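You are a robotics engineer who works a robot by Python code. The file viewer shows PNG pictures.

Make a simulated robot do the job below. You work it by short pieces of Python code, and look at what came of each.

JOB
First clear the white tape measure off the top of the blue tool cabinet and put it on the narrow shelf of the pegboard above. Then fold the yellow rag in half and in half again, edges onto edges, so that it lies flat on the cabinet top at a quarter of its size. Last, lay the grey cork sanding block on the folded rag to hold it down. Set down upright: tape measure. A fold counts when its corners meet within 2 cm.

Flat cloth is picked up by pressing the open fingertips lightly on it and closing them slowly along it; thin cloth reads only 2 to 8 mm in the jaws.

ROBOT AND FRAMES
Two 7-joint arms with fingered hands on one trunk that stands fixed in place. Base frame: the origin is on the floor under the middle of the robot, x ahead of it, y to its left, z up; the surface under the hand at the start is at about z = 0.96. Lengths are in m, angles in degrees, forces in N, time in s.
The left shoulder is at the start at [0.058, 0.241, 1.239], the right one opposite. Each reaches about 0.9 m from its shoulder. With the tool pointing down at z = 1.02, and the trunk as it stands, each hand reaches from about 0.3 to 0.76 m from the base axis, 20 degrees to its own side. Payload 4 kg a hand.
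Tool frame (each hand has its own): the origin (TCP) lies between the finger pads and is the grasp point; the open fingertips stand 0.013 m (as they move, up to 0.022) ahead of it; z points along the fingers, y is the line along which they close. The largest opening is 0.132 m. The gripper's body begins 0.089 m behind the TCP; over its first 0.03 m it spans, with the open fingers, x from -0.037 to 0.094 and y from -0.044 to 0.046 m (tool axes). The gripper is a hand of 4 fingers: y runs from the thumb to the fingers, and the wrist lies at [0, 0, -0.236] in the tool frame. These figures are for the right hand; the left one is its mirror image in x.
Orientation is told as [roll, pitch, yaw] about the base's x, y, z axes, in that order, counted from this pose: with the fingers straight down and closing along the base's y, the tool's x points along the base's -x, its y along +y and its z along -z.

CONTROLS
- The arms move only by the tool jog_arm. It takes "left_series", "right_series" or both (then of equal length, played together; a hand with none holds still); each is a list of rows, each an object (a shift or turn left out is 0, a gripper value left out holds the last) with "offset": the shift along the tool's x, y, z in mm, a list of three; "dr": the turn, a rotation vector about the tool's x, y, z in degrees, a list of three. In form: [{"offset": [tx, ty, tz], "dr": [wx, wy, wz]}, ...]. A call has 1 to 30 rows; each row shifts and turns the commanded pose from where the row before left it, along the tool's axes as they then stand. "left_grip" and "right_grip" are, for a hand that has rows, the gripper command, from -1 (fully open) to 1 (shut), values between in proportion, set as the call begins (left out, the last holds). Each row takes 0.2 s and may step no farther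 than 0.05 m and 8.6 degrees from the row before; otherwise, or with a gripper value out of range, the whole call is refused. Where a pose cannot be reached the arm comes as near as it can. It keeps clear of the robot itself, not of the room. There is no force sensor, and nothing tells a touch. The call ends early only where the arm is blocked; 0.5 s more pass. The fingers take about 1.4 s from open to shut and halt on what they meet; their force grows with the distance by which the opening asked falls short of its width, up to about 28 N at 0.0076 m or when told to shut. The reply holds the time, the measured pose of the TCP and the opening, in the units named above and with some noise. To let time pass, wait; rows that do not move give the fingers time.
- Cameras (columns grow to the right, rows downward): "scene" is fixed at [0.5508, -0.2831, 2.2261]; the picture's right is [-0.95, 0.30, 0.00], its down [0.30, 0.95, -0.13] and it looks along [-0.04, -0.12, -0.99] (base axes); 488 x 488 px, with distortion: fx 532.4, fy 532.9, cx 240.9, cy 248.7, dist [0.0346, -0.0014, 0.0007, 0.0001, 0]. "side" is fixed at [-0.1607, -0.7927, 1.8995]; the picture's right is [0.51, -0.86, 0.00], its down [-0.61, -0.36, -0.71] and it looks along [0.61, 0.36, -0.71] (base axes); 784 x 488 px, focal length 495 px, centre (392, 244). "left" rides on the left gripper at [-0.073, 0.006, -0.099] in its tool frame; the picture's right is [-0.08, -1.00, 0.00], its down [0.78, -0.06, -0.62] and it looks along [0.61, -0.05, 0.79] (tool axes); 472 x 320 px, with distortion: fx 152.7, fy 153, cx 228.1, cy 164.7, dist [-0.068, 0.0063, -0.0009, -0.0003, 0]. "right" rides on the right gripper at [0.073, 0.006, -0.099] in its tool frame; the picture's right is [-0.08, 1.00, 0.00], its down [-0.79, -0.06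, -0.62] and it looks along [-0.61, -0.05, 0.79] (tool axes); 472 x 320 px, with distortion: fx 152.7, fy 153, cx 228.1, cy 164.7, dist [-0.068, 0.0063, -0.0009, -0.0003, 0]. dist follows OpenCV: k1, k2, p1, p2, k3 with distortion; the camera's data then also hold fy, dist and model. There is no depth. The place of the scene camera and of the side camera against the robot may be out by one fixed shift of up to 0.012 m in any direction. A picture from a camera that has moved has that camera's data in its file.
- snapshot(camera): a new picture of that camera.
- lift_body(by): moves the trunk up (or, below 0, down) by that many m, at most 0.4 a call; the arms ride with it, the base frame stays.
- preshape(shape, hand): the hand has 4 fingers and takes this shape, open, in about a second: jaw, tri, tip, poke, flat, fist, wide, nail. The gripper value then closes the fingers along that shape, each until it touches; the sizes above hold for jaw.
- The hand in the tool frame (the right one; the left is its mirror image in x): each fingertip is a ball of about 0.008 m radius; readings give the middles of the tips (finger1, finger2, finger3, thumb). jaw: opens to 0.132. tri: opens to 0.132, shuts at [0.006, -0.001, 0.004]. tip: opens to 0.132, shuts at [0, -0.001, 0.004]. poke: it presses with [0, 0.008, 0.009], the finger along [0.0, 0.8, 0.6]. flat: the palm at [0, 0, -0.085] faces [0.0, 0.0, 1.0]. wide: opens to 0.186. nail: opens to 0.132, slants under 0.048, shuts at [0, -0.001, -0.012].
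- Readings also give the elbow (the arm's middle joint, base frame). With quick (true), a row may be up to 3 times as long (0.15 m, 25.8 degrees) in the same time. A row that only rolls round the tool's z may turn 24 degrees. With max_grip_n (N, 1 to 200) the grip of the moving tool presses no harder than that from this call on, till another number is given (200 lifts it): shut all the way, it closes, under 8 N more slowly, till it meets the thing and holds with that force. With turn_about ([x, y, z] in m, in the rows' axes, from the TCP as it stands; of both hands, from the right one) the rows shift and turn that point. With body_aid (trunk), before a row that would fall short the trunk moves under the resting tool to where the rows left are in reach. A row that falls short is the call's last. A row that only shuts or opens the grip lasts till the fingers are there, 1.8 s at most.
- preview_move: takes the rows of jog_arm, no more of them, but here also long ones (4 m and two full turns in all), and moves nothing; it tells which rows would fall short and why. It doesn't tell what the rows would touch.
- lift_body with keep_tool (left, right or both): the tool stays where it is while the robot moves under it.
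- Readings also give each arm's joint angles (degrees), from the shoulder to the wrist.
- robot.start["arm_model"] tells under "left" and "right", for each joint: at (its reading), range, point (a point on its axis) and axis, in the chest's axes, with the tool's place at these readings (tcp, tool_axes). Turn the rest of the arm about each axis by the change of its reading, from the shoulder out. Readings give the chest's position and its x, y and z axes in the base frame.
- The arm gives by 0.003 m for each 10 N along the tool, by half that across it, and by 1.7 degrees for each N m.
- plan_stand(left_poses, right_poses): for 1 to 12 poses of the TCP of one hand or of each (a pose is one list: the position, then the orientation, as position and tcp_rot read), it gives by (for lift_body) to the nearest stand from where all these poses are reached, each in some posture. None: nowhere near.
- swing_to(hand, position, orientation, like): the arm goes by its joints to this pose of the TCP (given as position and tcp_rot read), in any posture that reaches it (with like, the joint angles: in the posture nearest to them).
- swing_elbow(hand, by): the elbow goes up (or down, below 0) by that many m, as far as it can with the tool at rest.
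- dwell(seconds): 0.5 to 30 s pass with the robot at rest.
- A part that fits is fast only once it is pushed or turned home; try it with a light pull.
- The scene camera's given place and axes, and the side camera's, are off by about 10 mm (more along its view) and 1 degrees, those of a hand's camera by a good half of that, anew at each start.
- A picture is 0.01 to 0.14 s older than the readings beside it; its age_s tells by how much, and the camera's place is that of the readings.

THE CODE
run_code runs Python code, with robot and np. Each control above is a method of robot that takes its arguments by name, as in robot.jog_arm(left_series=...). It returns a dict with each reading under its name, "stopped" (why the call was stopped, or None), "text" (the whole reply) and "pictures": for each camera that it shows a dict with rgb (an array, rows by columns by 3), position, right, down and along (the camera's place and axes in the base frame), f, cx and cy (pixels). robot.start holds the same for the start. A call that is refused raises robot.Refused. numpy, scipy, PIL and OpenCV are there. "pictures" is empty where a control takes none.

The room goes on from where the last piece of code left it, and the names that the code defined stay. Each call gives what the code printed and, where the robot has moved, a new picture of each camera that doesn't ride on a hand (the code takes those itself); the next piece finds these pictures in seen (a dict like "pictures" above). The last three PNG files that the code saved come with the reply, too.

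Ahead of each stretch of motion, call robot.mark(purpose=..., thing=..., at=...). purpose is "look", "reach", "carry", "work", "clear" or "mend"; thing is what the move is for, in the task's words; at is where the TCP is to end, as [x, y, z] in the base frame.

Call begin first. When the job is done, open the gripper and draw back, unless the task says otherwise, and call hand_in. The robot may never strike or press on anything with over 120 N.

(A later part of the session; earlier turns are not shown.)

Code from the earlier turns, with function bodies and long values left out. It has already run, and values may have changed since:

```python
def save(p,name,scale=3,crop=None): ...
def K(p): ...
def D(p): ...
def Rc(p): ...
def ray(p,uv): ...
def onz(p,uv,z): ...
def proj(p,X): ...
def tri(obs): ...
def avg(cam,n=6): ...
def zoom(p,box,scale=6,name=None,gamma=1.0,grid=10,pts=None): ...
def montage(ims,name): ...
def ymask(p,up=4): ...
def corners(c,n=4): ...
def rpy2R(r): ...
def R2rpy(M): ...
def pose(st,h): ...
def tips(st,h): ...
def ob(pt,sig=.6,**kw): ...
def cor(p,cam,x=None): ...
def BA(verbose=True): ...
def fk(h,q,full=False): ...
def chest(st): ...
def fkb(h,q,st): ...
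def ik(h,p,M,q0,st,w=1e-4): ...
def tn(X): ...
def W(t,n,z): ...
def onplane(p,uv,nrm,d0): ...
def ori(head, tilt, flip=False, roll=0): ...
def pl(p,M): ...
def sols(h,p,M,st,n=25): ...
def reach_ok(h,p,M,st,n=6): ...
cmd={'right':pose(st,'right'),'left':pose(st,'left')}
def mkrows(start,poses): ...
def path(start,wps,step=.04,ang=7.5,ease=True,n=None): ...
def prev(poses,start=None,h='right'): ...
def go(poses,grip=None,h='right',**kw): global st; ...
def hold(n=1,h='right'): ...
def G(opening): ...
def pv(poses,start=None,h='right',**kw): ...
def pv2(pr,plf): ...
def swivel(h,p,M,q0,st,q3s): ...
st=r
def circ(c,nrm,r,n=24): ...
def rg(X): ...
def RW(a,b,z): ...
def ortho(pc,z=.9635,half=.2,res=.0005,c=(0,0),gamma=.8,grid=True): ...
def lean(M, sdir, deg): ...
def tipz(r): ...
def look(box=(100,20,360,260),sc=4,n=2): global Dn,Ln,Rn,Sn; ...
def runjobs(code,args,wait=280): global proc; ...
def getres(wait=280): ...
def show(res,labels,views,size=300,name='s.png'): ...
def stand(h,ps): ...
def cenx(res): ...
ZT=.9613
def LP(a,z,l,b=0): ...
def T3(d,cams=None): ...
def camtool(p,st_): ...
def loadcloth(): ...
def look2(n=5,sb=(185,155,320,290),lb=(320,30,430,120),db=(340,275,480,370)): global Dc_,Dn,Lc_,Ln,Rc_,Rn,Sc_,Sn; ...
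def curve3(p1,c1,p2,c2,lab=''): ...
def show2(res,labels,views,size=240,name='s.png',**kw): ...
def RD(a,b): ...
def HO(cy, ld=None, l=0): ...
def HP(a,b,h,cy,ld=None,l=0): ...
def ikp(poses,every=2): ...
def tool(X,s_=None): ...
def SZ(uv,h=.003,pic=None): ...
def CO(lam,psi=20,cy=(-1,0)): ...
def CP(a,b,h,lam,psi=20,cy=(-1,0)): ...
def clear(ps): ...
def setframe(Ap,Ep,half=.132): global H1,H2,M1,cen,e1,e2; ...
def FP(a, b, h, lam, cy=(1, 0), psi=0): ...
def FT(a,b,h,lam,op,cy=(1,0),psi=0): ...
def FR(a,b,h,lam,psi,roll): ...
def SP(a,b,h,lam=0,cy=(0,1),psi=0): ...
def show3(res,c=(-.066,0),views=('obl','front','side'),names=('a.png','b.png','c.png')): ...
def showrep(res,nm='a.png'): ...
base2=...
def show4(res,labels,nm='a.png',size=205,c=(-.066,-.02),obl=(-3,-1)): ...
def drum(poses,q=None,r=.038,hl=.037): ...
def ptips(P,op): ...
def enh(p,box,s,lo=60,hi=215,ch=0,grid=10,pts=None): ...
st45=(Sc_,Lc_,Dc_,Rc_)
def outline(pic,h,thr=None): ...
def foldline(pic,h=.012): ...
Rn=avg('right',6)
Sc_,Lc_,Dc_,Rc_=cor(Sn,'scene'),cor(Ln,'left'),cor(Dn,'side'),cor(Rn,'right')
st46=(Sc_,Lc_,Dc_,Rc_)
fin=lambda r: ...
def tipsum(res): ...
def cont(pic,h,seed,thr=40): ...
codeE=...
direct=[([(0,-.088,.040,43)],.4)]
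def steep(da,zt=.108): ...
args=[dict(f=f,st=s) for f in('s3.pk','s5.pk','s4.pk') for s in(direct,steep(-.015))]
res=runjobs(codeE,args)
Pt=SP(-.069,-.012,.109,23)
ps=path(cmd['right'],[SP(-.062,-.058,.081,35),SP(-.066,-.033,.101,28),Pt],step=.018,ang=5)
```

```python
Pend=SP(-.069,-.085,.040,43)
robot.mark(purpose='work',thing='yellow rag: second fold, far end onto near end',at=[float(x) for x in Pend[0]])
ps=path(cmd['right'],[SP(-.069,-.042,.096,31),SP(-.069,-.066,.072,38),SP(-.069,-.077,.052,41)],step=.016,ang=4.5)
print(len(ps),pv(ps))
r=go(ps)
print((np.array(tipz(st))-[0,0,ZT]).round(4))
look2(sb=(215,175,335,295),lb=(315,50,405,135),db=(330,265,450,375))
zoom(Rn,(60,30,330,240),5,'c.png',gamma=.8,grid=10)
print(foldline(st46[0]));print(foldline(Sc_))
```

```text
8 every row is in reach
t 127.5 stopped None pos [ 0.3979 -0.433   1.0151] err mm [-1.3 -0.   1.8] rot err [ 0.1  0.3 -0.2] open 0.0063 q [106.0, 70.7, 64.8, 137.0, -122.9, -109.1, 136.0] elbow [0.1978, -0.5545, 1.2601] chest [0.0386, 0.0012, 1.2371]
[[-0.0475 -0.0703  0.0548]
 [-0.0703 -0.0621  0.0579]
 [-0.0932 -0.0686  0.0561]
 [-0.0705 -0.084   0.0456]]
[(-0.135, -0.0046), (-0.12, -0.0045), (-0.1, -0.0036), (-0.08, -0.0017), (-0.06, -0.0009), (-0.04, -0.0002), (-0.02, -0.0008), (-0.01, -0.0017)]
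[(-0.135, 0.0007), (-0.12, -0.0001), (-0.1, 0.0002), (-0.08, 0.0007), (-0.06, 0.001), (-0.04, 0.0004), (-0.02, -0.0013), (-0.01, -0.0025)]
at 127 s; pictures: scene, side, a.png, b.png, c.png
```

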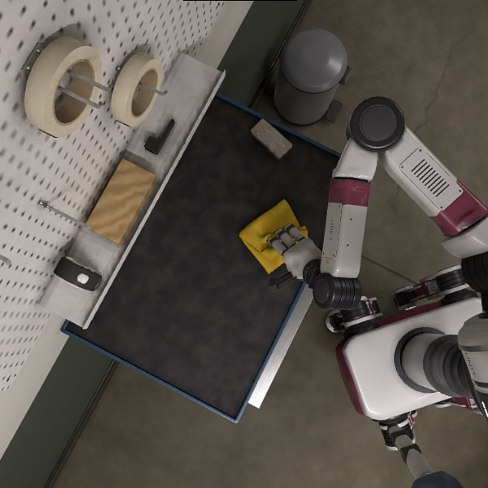

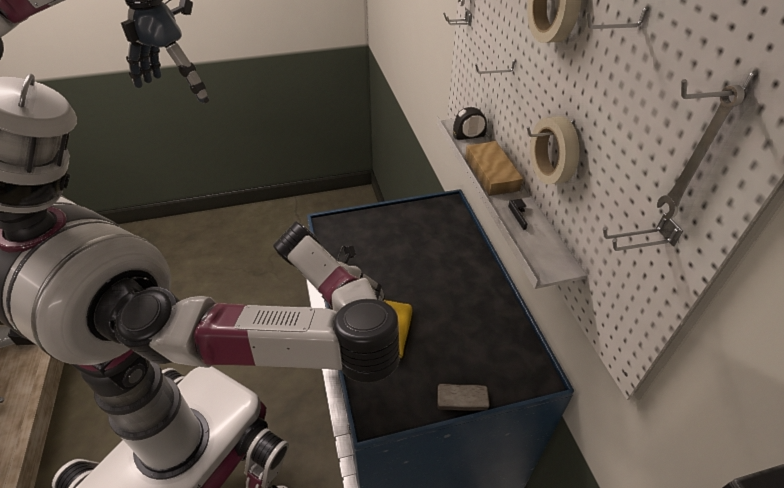

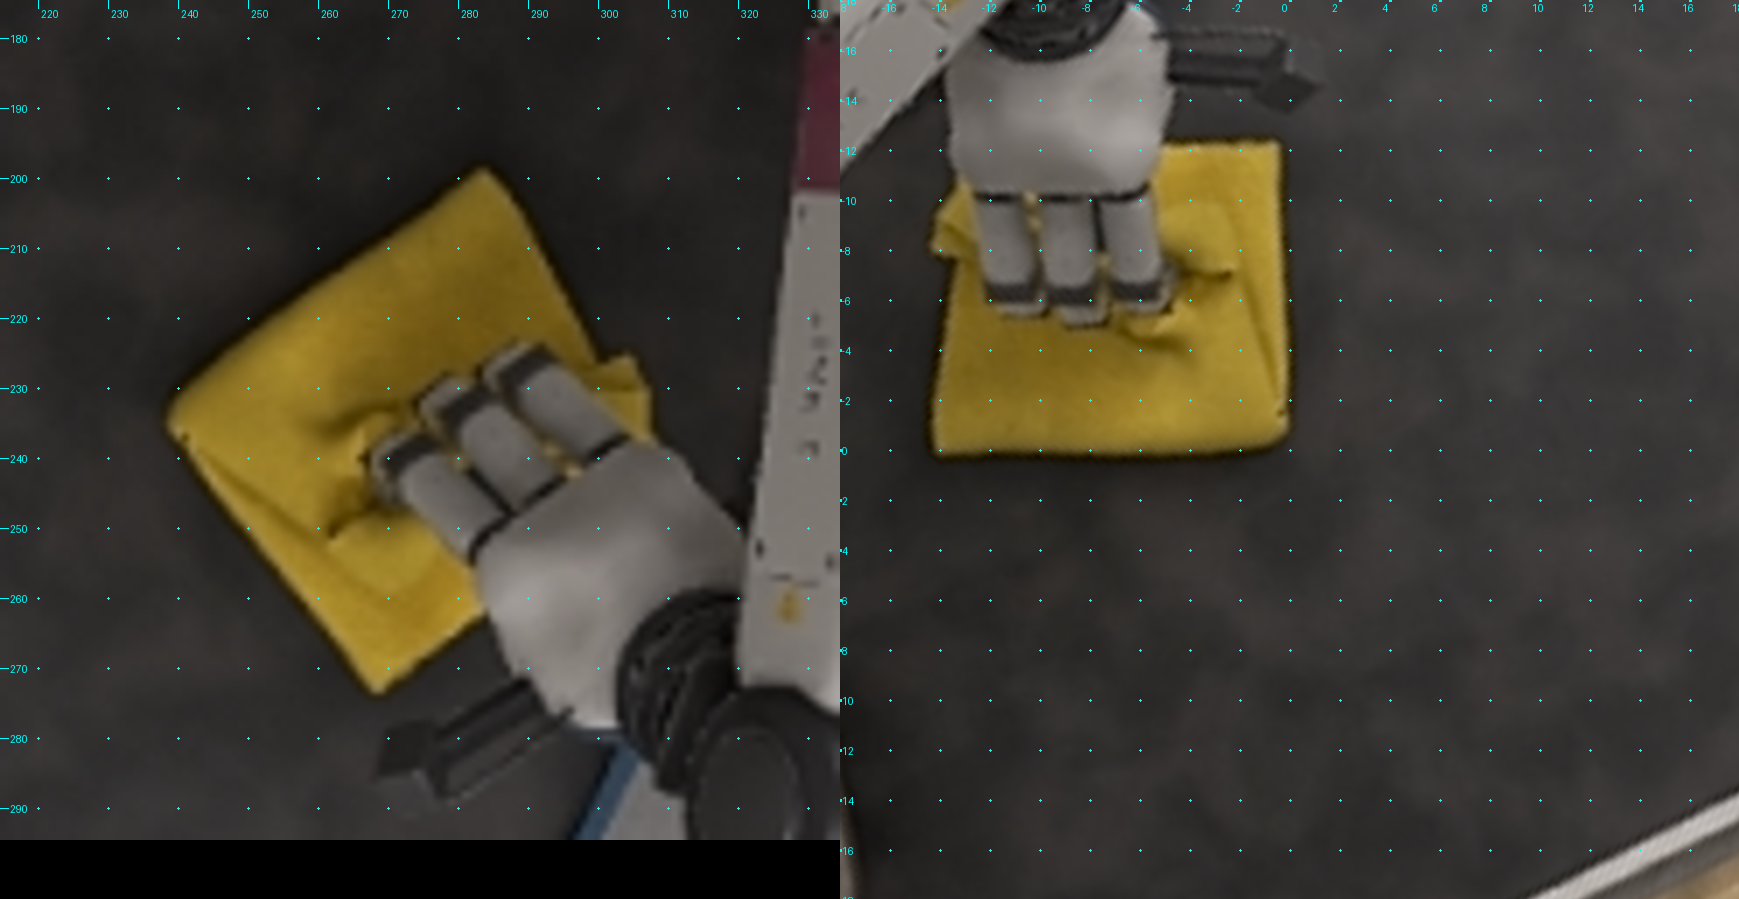

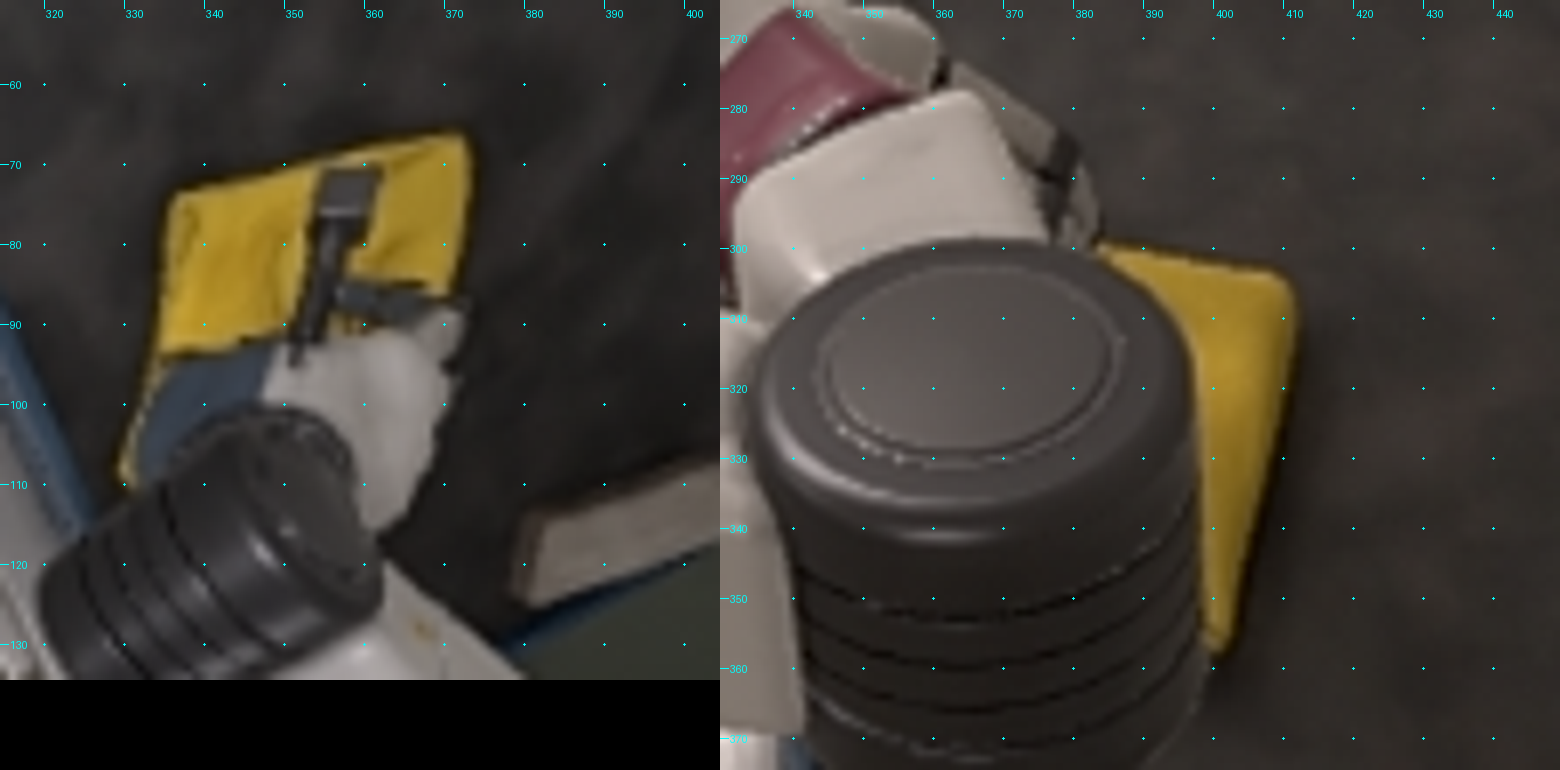

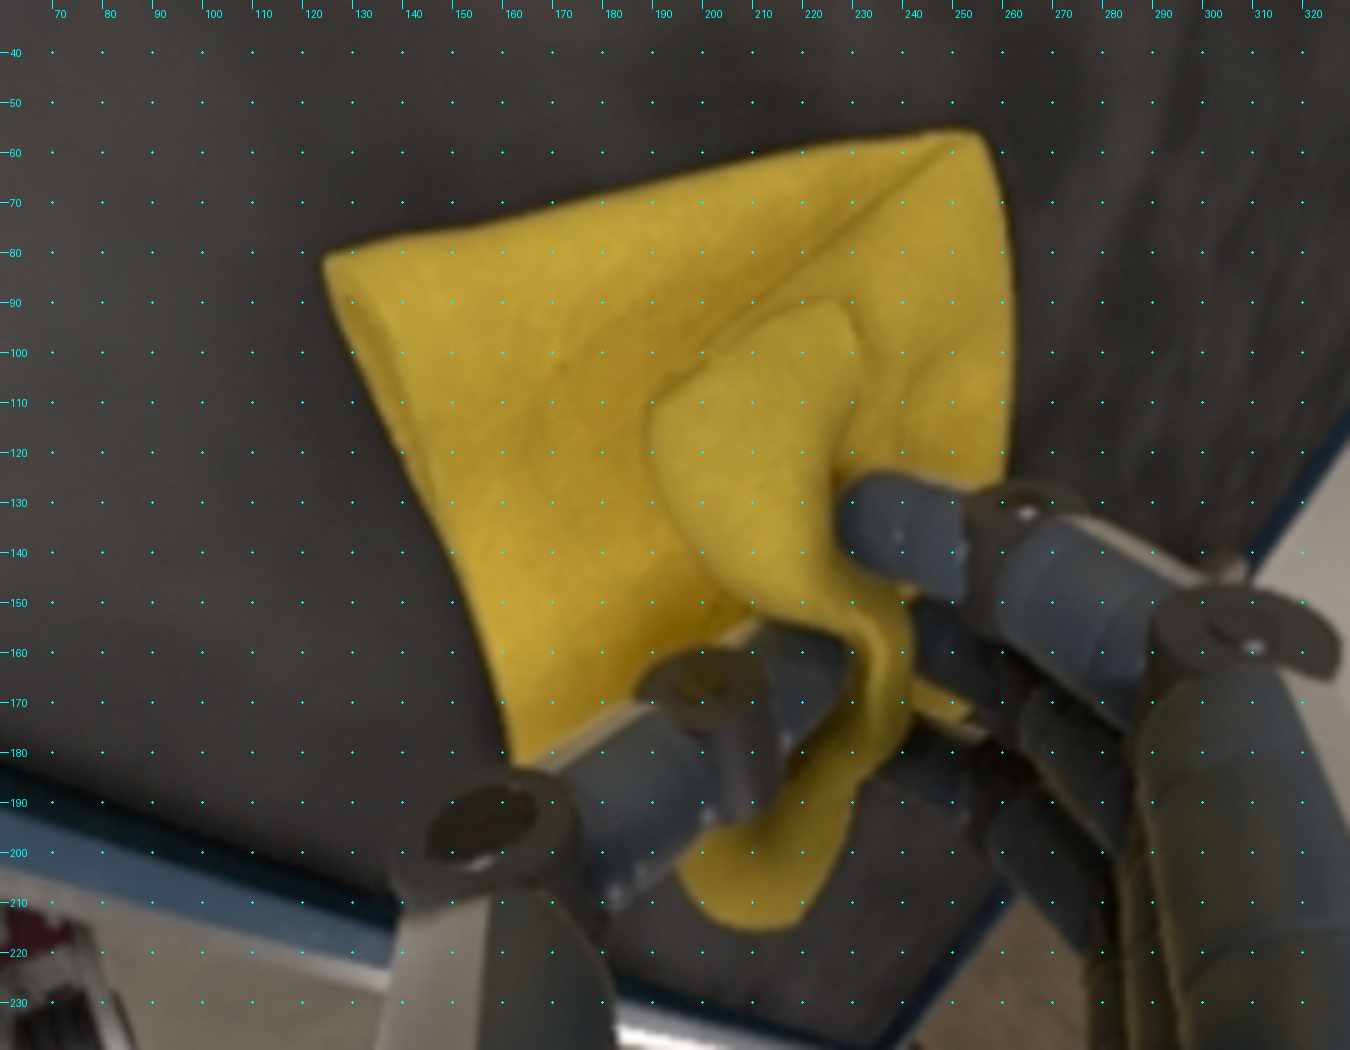

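```python
ps=[SP(-.0685,-.081,.047,41.5),SP(-.068,-.085,.043,42)]
print(pv(ps+[SP(-.068,-.088,.044,41)]))
r=go(ps)
print((np.array(tipz(st))-[0,0,ZT]).round(4))
Sx=cor(avg('scene',4),'scene');print(foldline(Sx))
Pc_=SP(-.068,-.15,.07,30)
robot.mark(purpose='clear',thing='yellow rag',at=[float(x) for x in Pc_[0]])
r=go([SP(-.068,-.087,.044,41),SP(-.068,-.089,.045,40),SP(-.068,-.090,.045,39.5)],grip=G(.028))
print((np.array(tipz(st))-[0,0,ZT]).round(4))
look2(sb=(215,175,335,295),lb=(315,50,405,135),db=(330,265,450,375))
zoom(Rn,(60,30,330,240),5,'c.png',gamma=.8,grid=10)
print(foldline(Sc_))
```

```text
every row is in reach
t 128.3 stopped None pos [ 0.3959 -0.4241  1.005 ] err mm [-1.8  0.9  0.7] rot err [ 0.2  0.1 -0.1] open 0.0063 q [104.5, 68.4, 63.8, 137.6, -124.0, -109.6, 139.6] elbow [0.2076, -0.5482, 1.2567] chest [0.0387, 0.0012, 1.2371]
[[-0.0467 -0.0794  0.0449]
 [-0.0694 -0.0713  0.048 ]
 [-0.0924 -0.0777  0.046 ]
 [-0.0697 -0.093   0.0354]]
[(-0.135, 0.0012), (-0.12, -0.0003), (-0.1, -0.0007), (-0.08, 0.0), (-0.06, -0.0004), (-0.04, -0.0011), (-0.02, -0.0029), (-0.01, -0.0042)]
t 129.3 stopped None pos [ 0.3947 -0.4194  1.0065] err mm [-1.4  0.9  0.2] rot err [-0.1 -0.3 -0.3] open 0.0276 q [105.2, 69.0, 64.7, 137.6, -121.8, -108.6, 138.9] elbow [0.2048, -0.55, 1.2631] chest [0.0387, 0.0011, 1.2371]
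[[-0.0467 -0.0707  0.055 ]
 [-0.0692 -0.0716  0.0553]
 [-0.0924 -0.0713  0.0553]
 [-0.0695 -0.1065  0.0268]]
[(-0.135, 0.0016), (-0.12, 0.0003), (-0.1, -0.0005), (-0.08, 0.0001), (-0.06, -0.0005), (-0.04, -0.0012), (-0.02, -0.0025), (-0.01, -0.0037)]
at 130 s; pictures: scene, side, a.png, b.png, c.png
```

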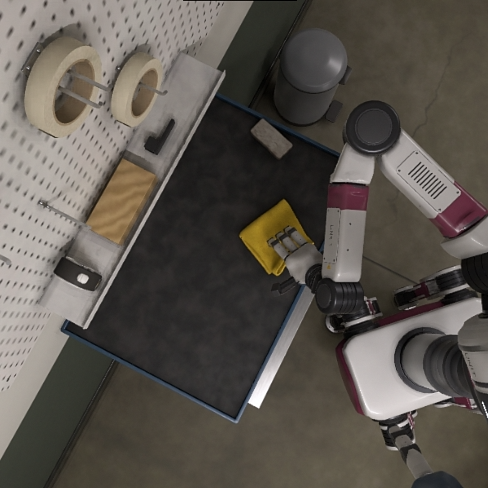

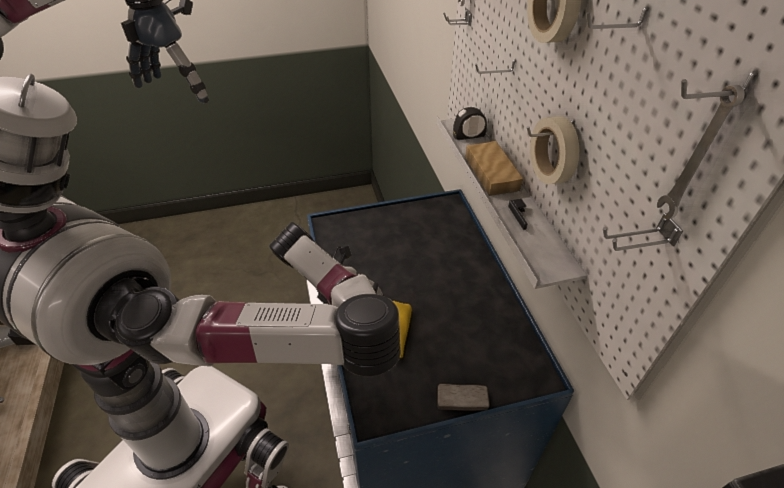

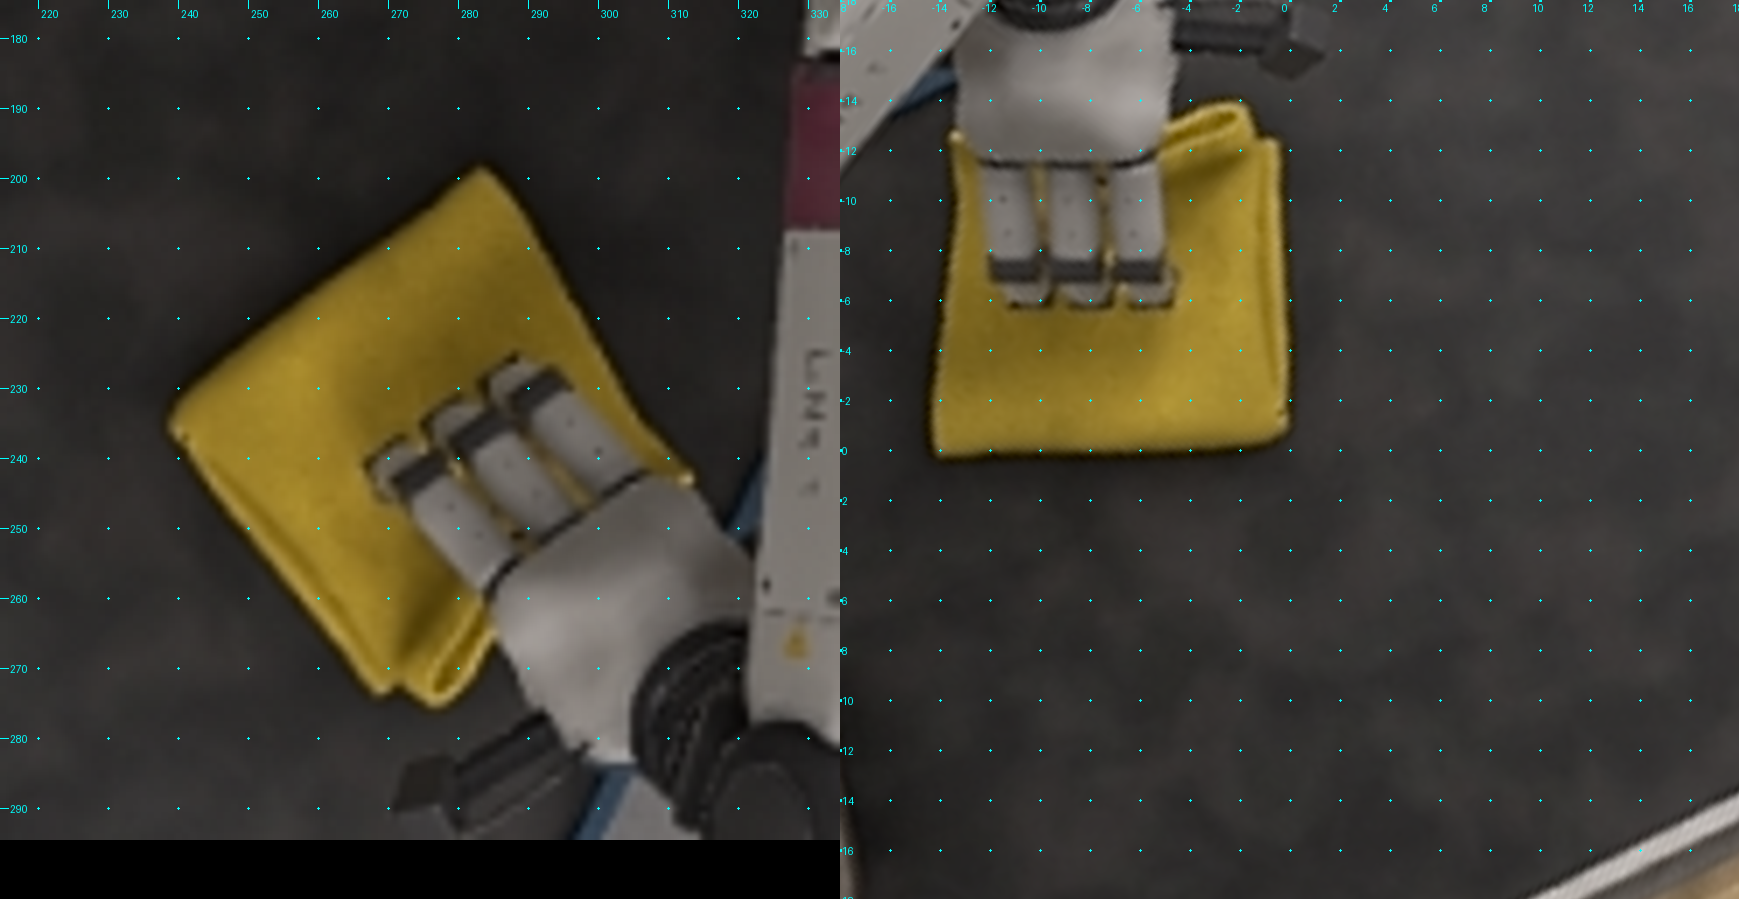

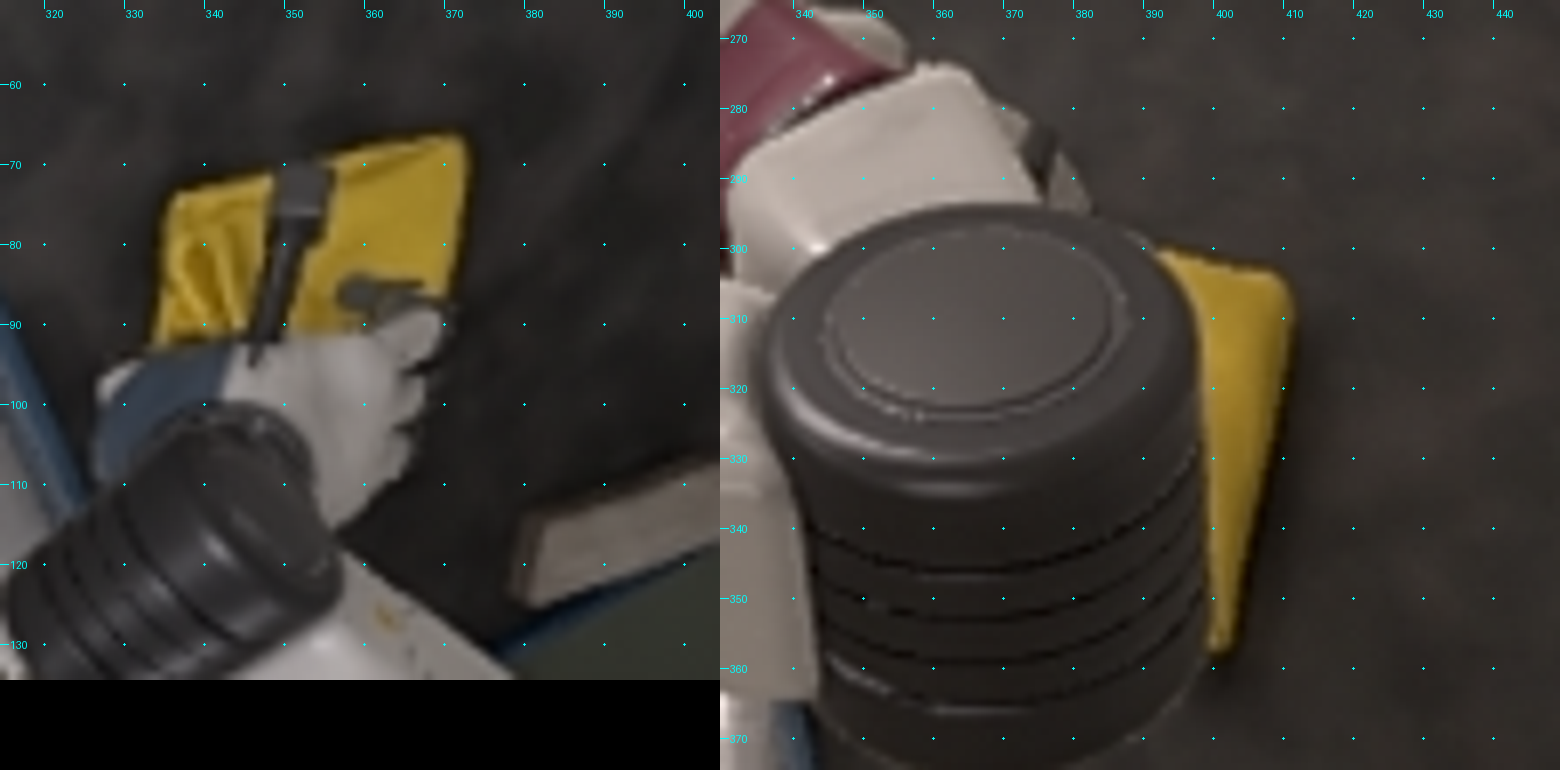

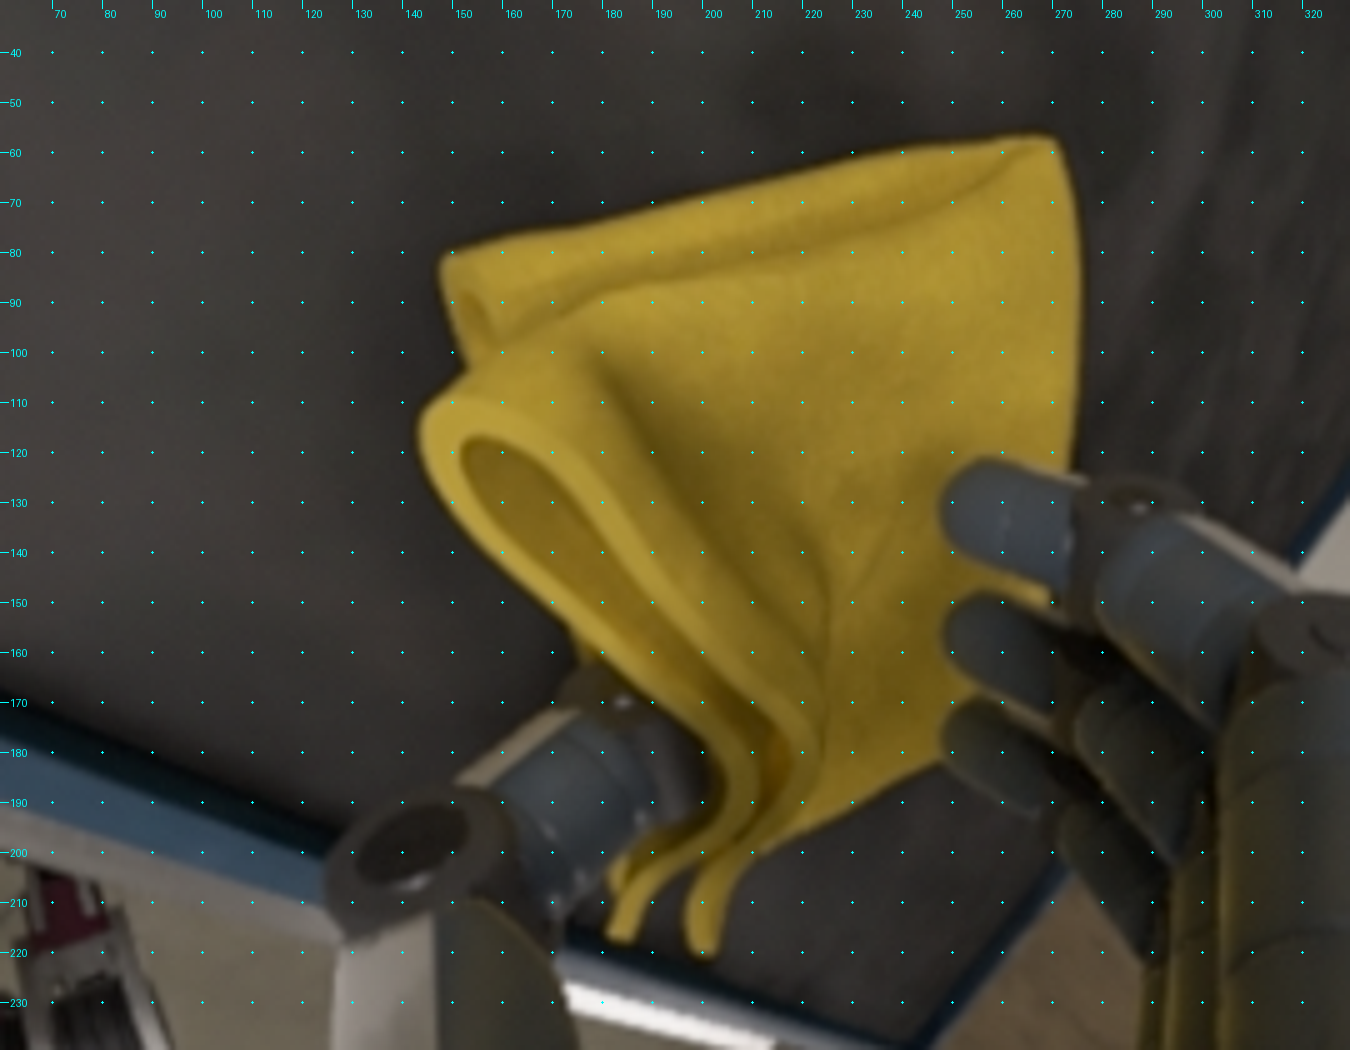

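```python
Sn=avg('scene',12);Ln=avg('left',8);Rn=avg('right',6)
Sc_,Lc_,Rc_=cor(Sn,'scene'),cor(Ln,'left'),cor(Rn,'right')
st47=(Sc_,Lc_,Dc_,Rc_)
montage([enh(Sn,(255,245,300,285),20,lo=60,hi=220),enh(Sn,(290,220,325,260),20,lo=60,hi=220)],'a.png')
enh(Ln,(325,62,378,100),22,lo=80,hi=220).save('b.png')
enh(Rn,(135,70,245,230),7,lo=50,hi=200).save('c.png')
o=T3({'F2':((275.5,274),(340.5,77),None,(149,113)),'F1':((268.3,272.7),(336.3,74),None,(149.5,82)),'kink':((240,236),(371.5,66.8),None,(268,58))},st47)
for uv in [(183.5,217),(199.5,220.5),(183,206)]:
    print(uv,[SZ(uv,h,Rc_).tolist() for h in(.01,.02,.03,.04)])
```

```text
F2 [-0.0122 -0.1365  0.0477] [[0.0, 1.3], [-0.6, 1.7], [5.9, -9.1]]
F1 [-0.008  -0.1214 -0.0026] [[0.3, 0.2], [-0.3, 0.2], [1.8, -1.7]]
kink [-0.0032 -0.0109  0.0124] [[-0.1, -0.3], [-0.6, 0.5], [0.9, -1.7]]
(183.5, 217) [[-0.14, -0.1395, 0.01], [-0.1272, -0.1409, 0.02], [-0.1143, -0.1423, 0.03], [-0.1014, -0.1436, 0.04]]
(199.5, 220.5) [[-0.164, -0.1239, 0.01], [-0.149, -0.1267, 0.02], [-0.134, -0.1294, 0.03], [-0.119, -0.1322, 0.04]]
(183, 206) [[-0.1238, -0.1353, 0.01], [-0.1124, -0.1371, 0.02], [-0.101, -0.1388, 0.03], [-0.0896, -0.1406, 0.04]]
at 130 s; pictures: a.png, b.png, c.png
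```

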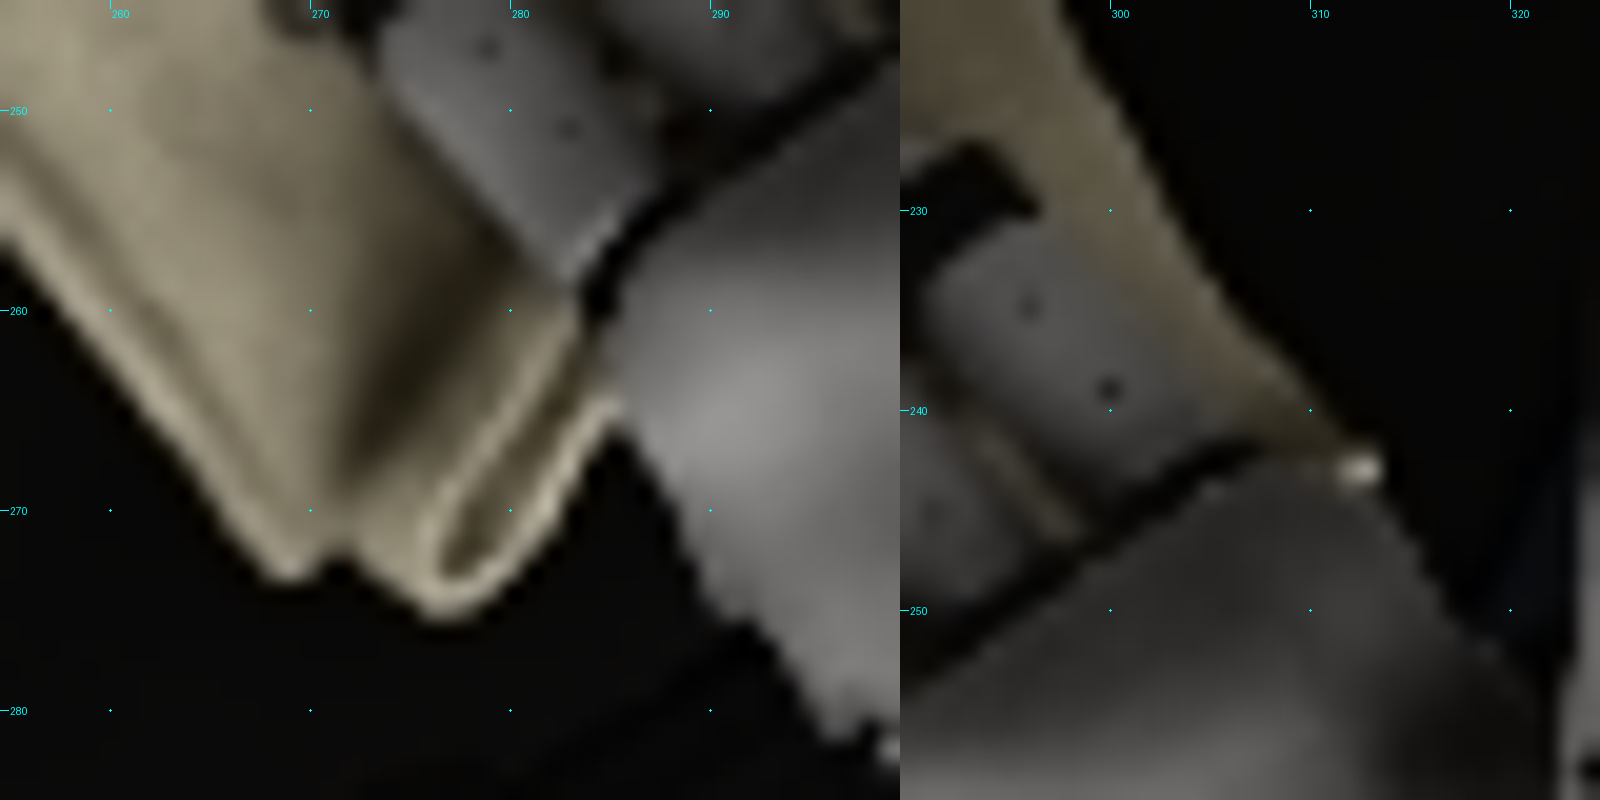

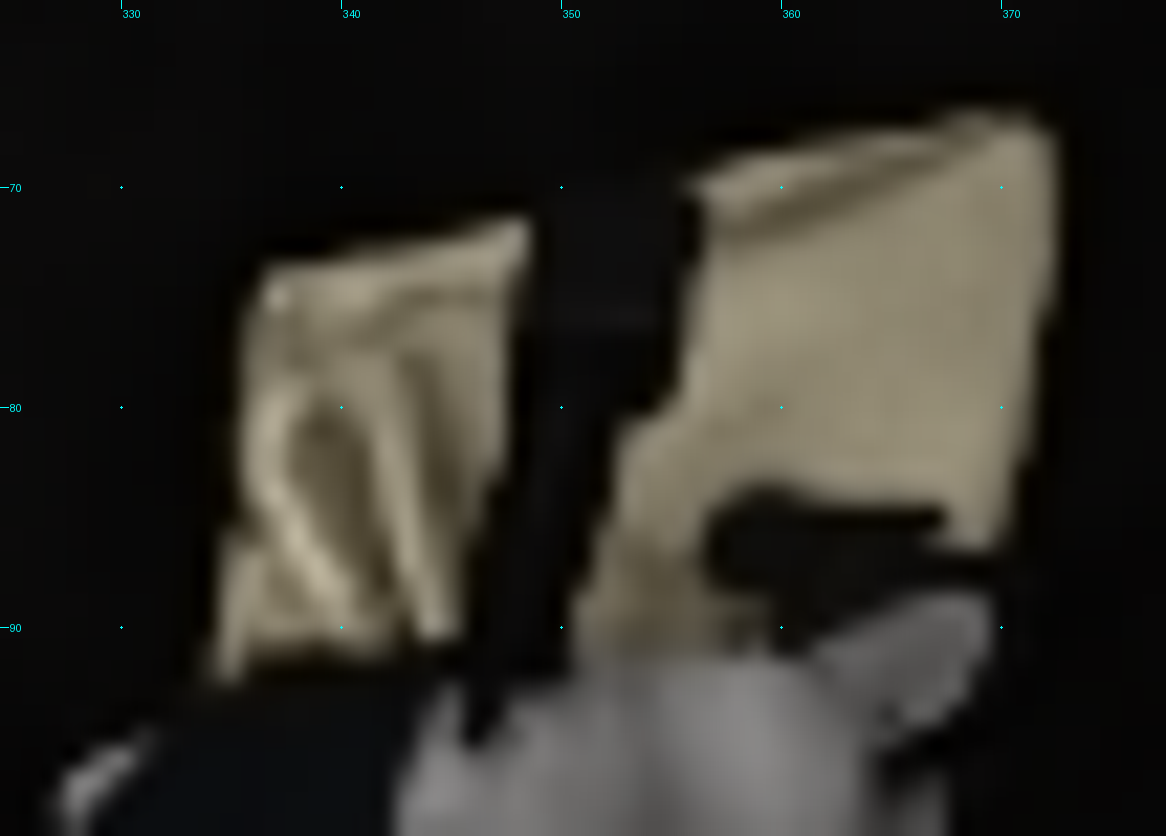

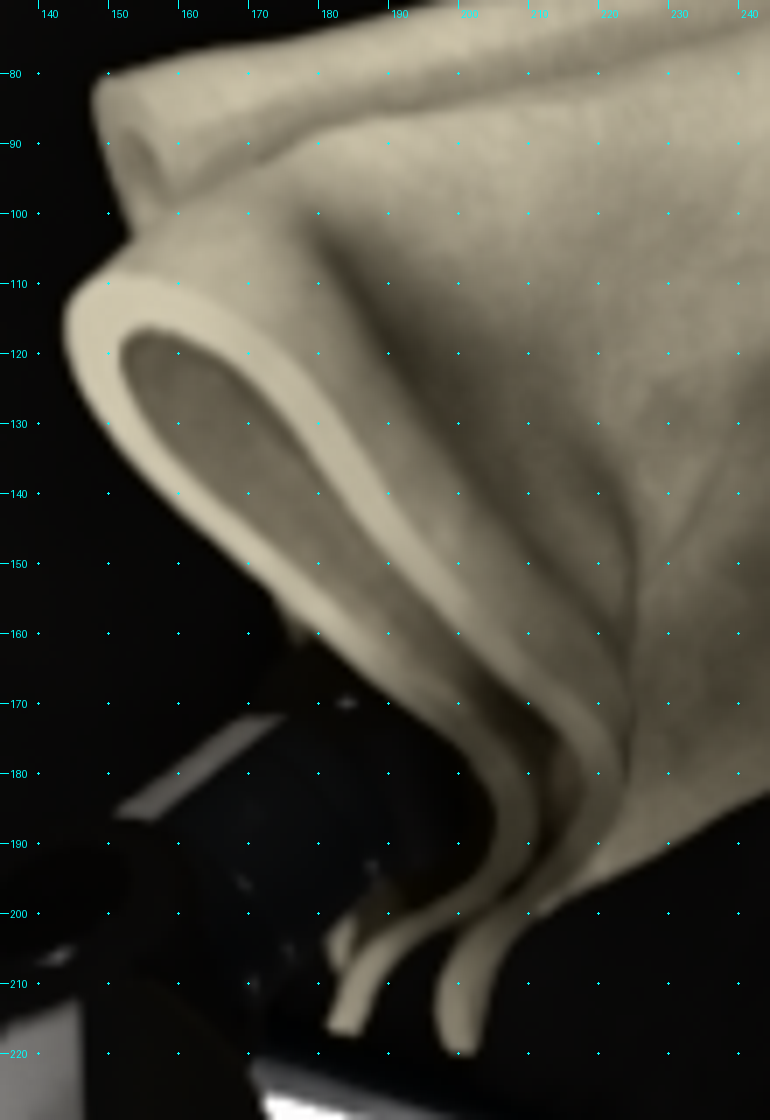

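```python
Pt=SP(-.064,.034,.093,11)
robot.mark(purpose='mend',thing='yellow rag: second fold overshoots the near end by about 2 cm',at=[float(x) for x in Pt[0]])
P=SP(-.067,-.089,.045,39.5)
r=go([P,P,P],grip=G(.0005),max_grip_n=10)
print((np.array(tipz(st))-[0,0,ZT]).round(4))
look2(sb=(215,175,335,295),lb=(315,50,405,135),db=(330,265,450,375))
zoom(Rn,(60,30,330,240),5,'c.png',gamma=.8,grid=10)
print(foldline(Sc_))
```

```text
t 131.0 stopped None pos [ 0.3958 -0.4198  1.0064] err mm [-1.6  1.1  0.1] rot err [-0.1 -0.3 -0.3] open 0.0062 q [105.2, 68.9, 64.7, 137.4, -121.8, -108.5, 138.8] elbow [0.2048, -0.55, 1.2631] chest [0.0388, 0.0012, 1.2371]
[[-0.0456 -0.0793  0.048 ]
 [-0.0685 -0.0788  0.0469]
 [-0.0914 -0.0783  0.0476]
 [-0.0685 -0.0981  0.0322]]
[(-0.135, 0.0012), (-0.12, -0.0001), (-0.1, -0.0005), (-0.08, 0.0002), (-0.06, -0.0004), (-0.04, -0.0009), (-0.02, -0.0024), (-0.01, -0.0037)]
at 132 s; pictures: scene, side, a.png, b.png, c.png
```

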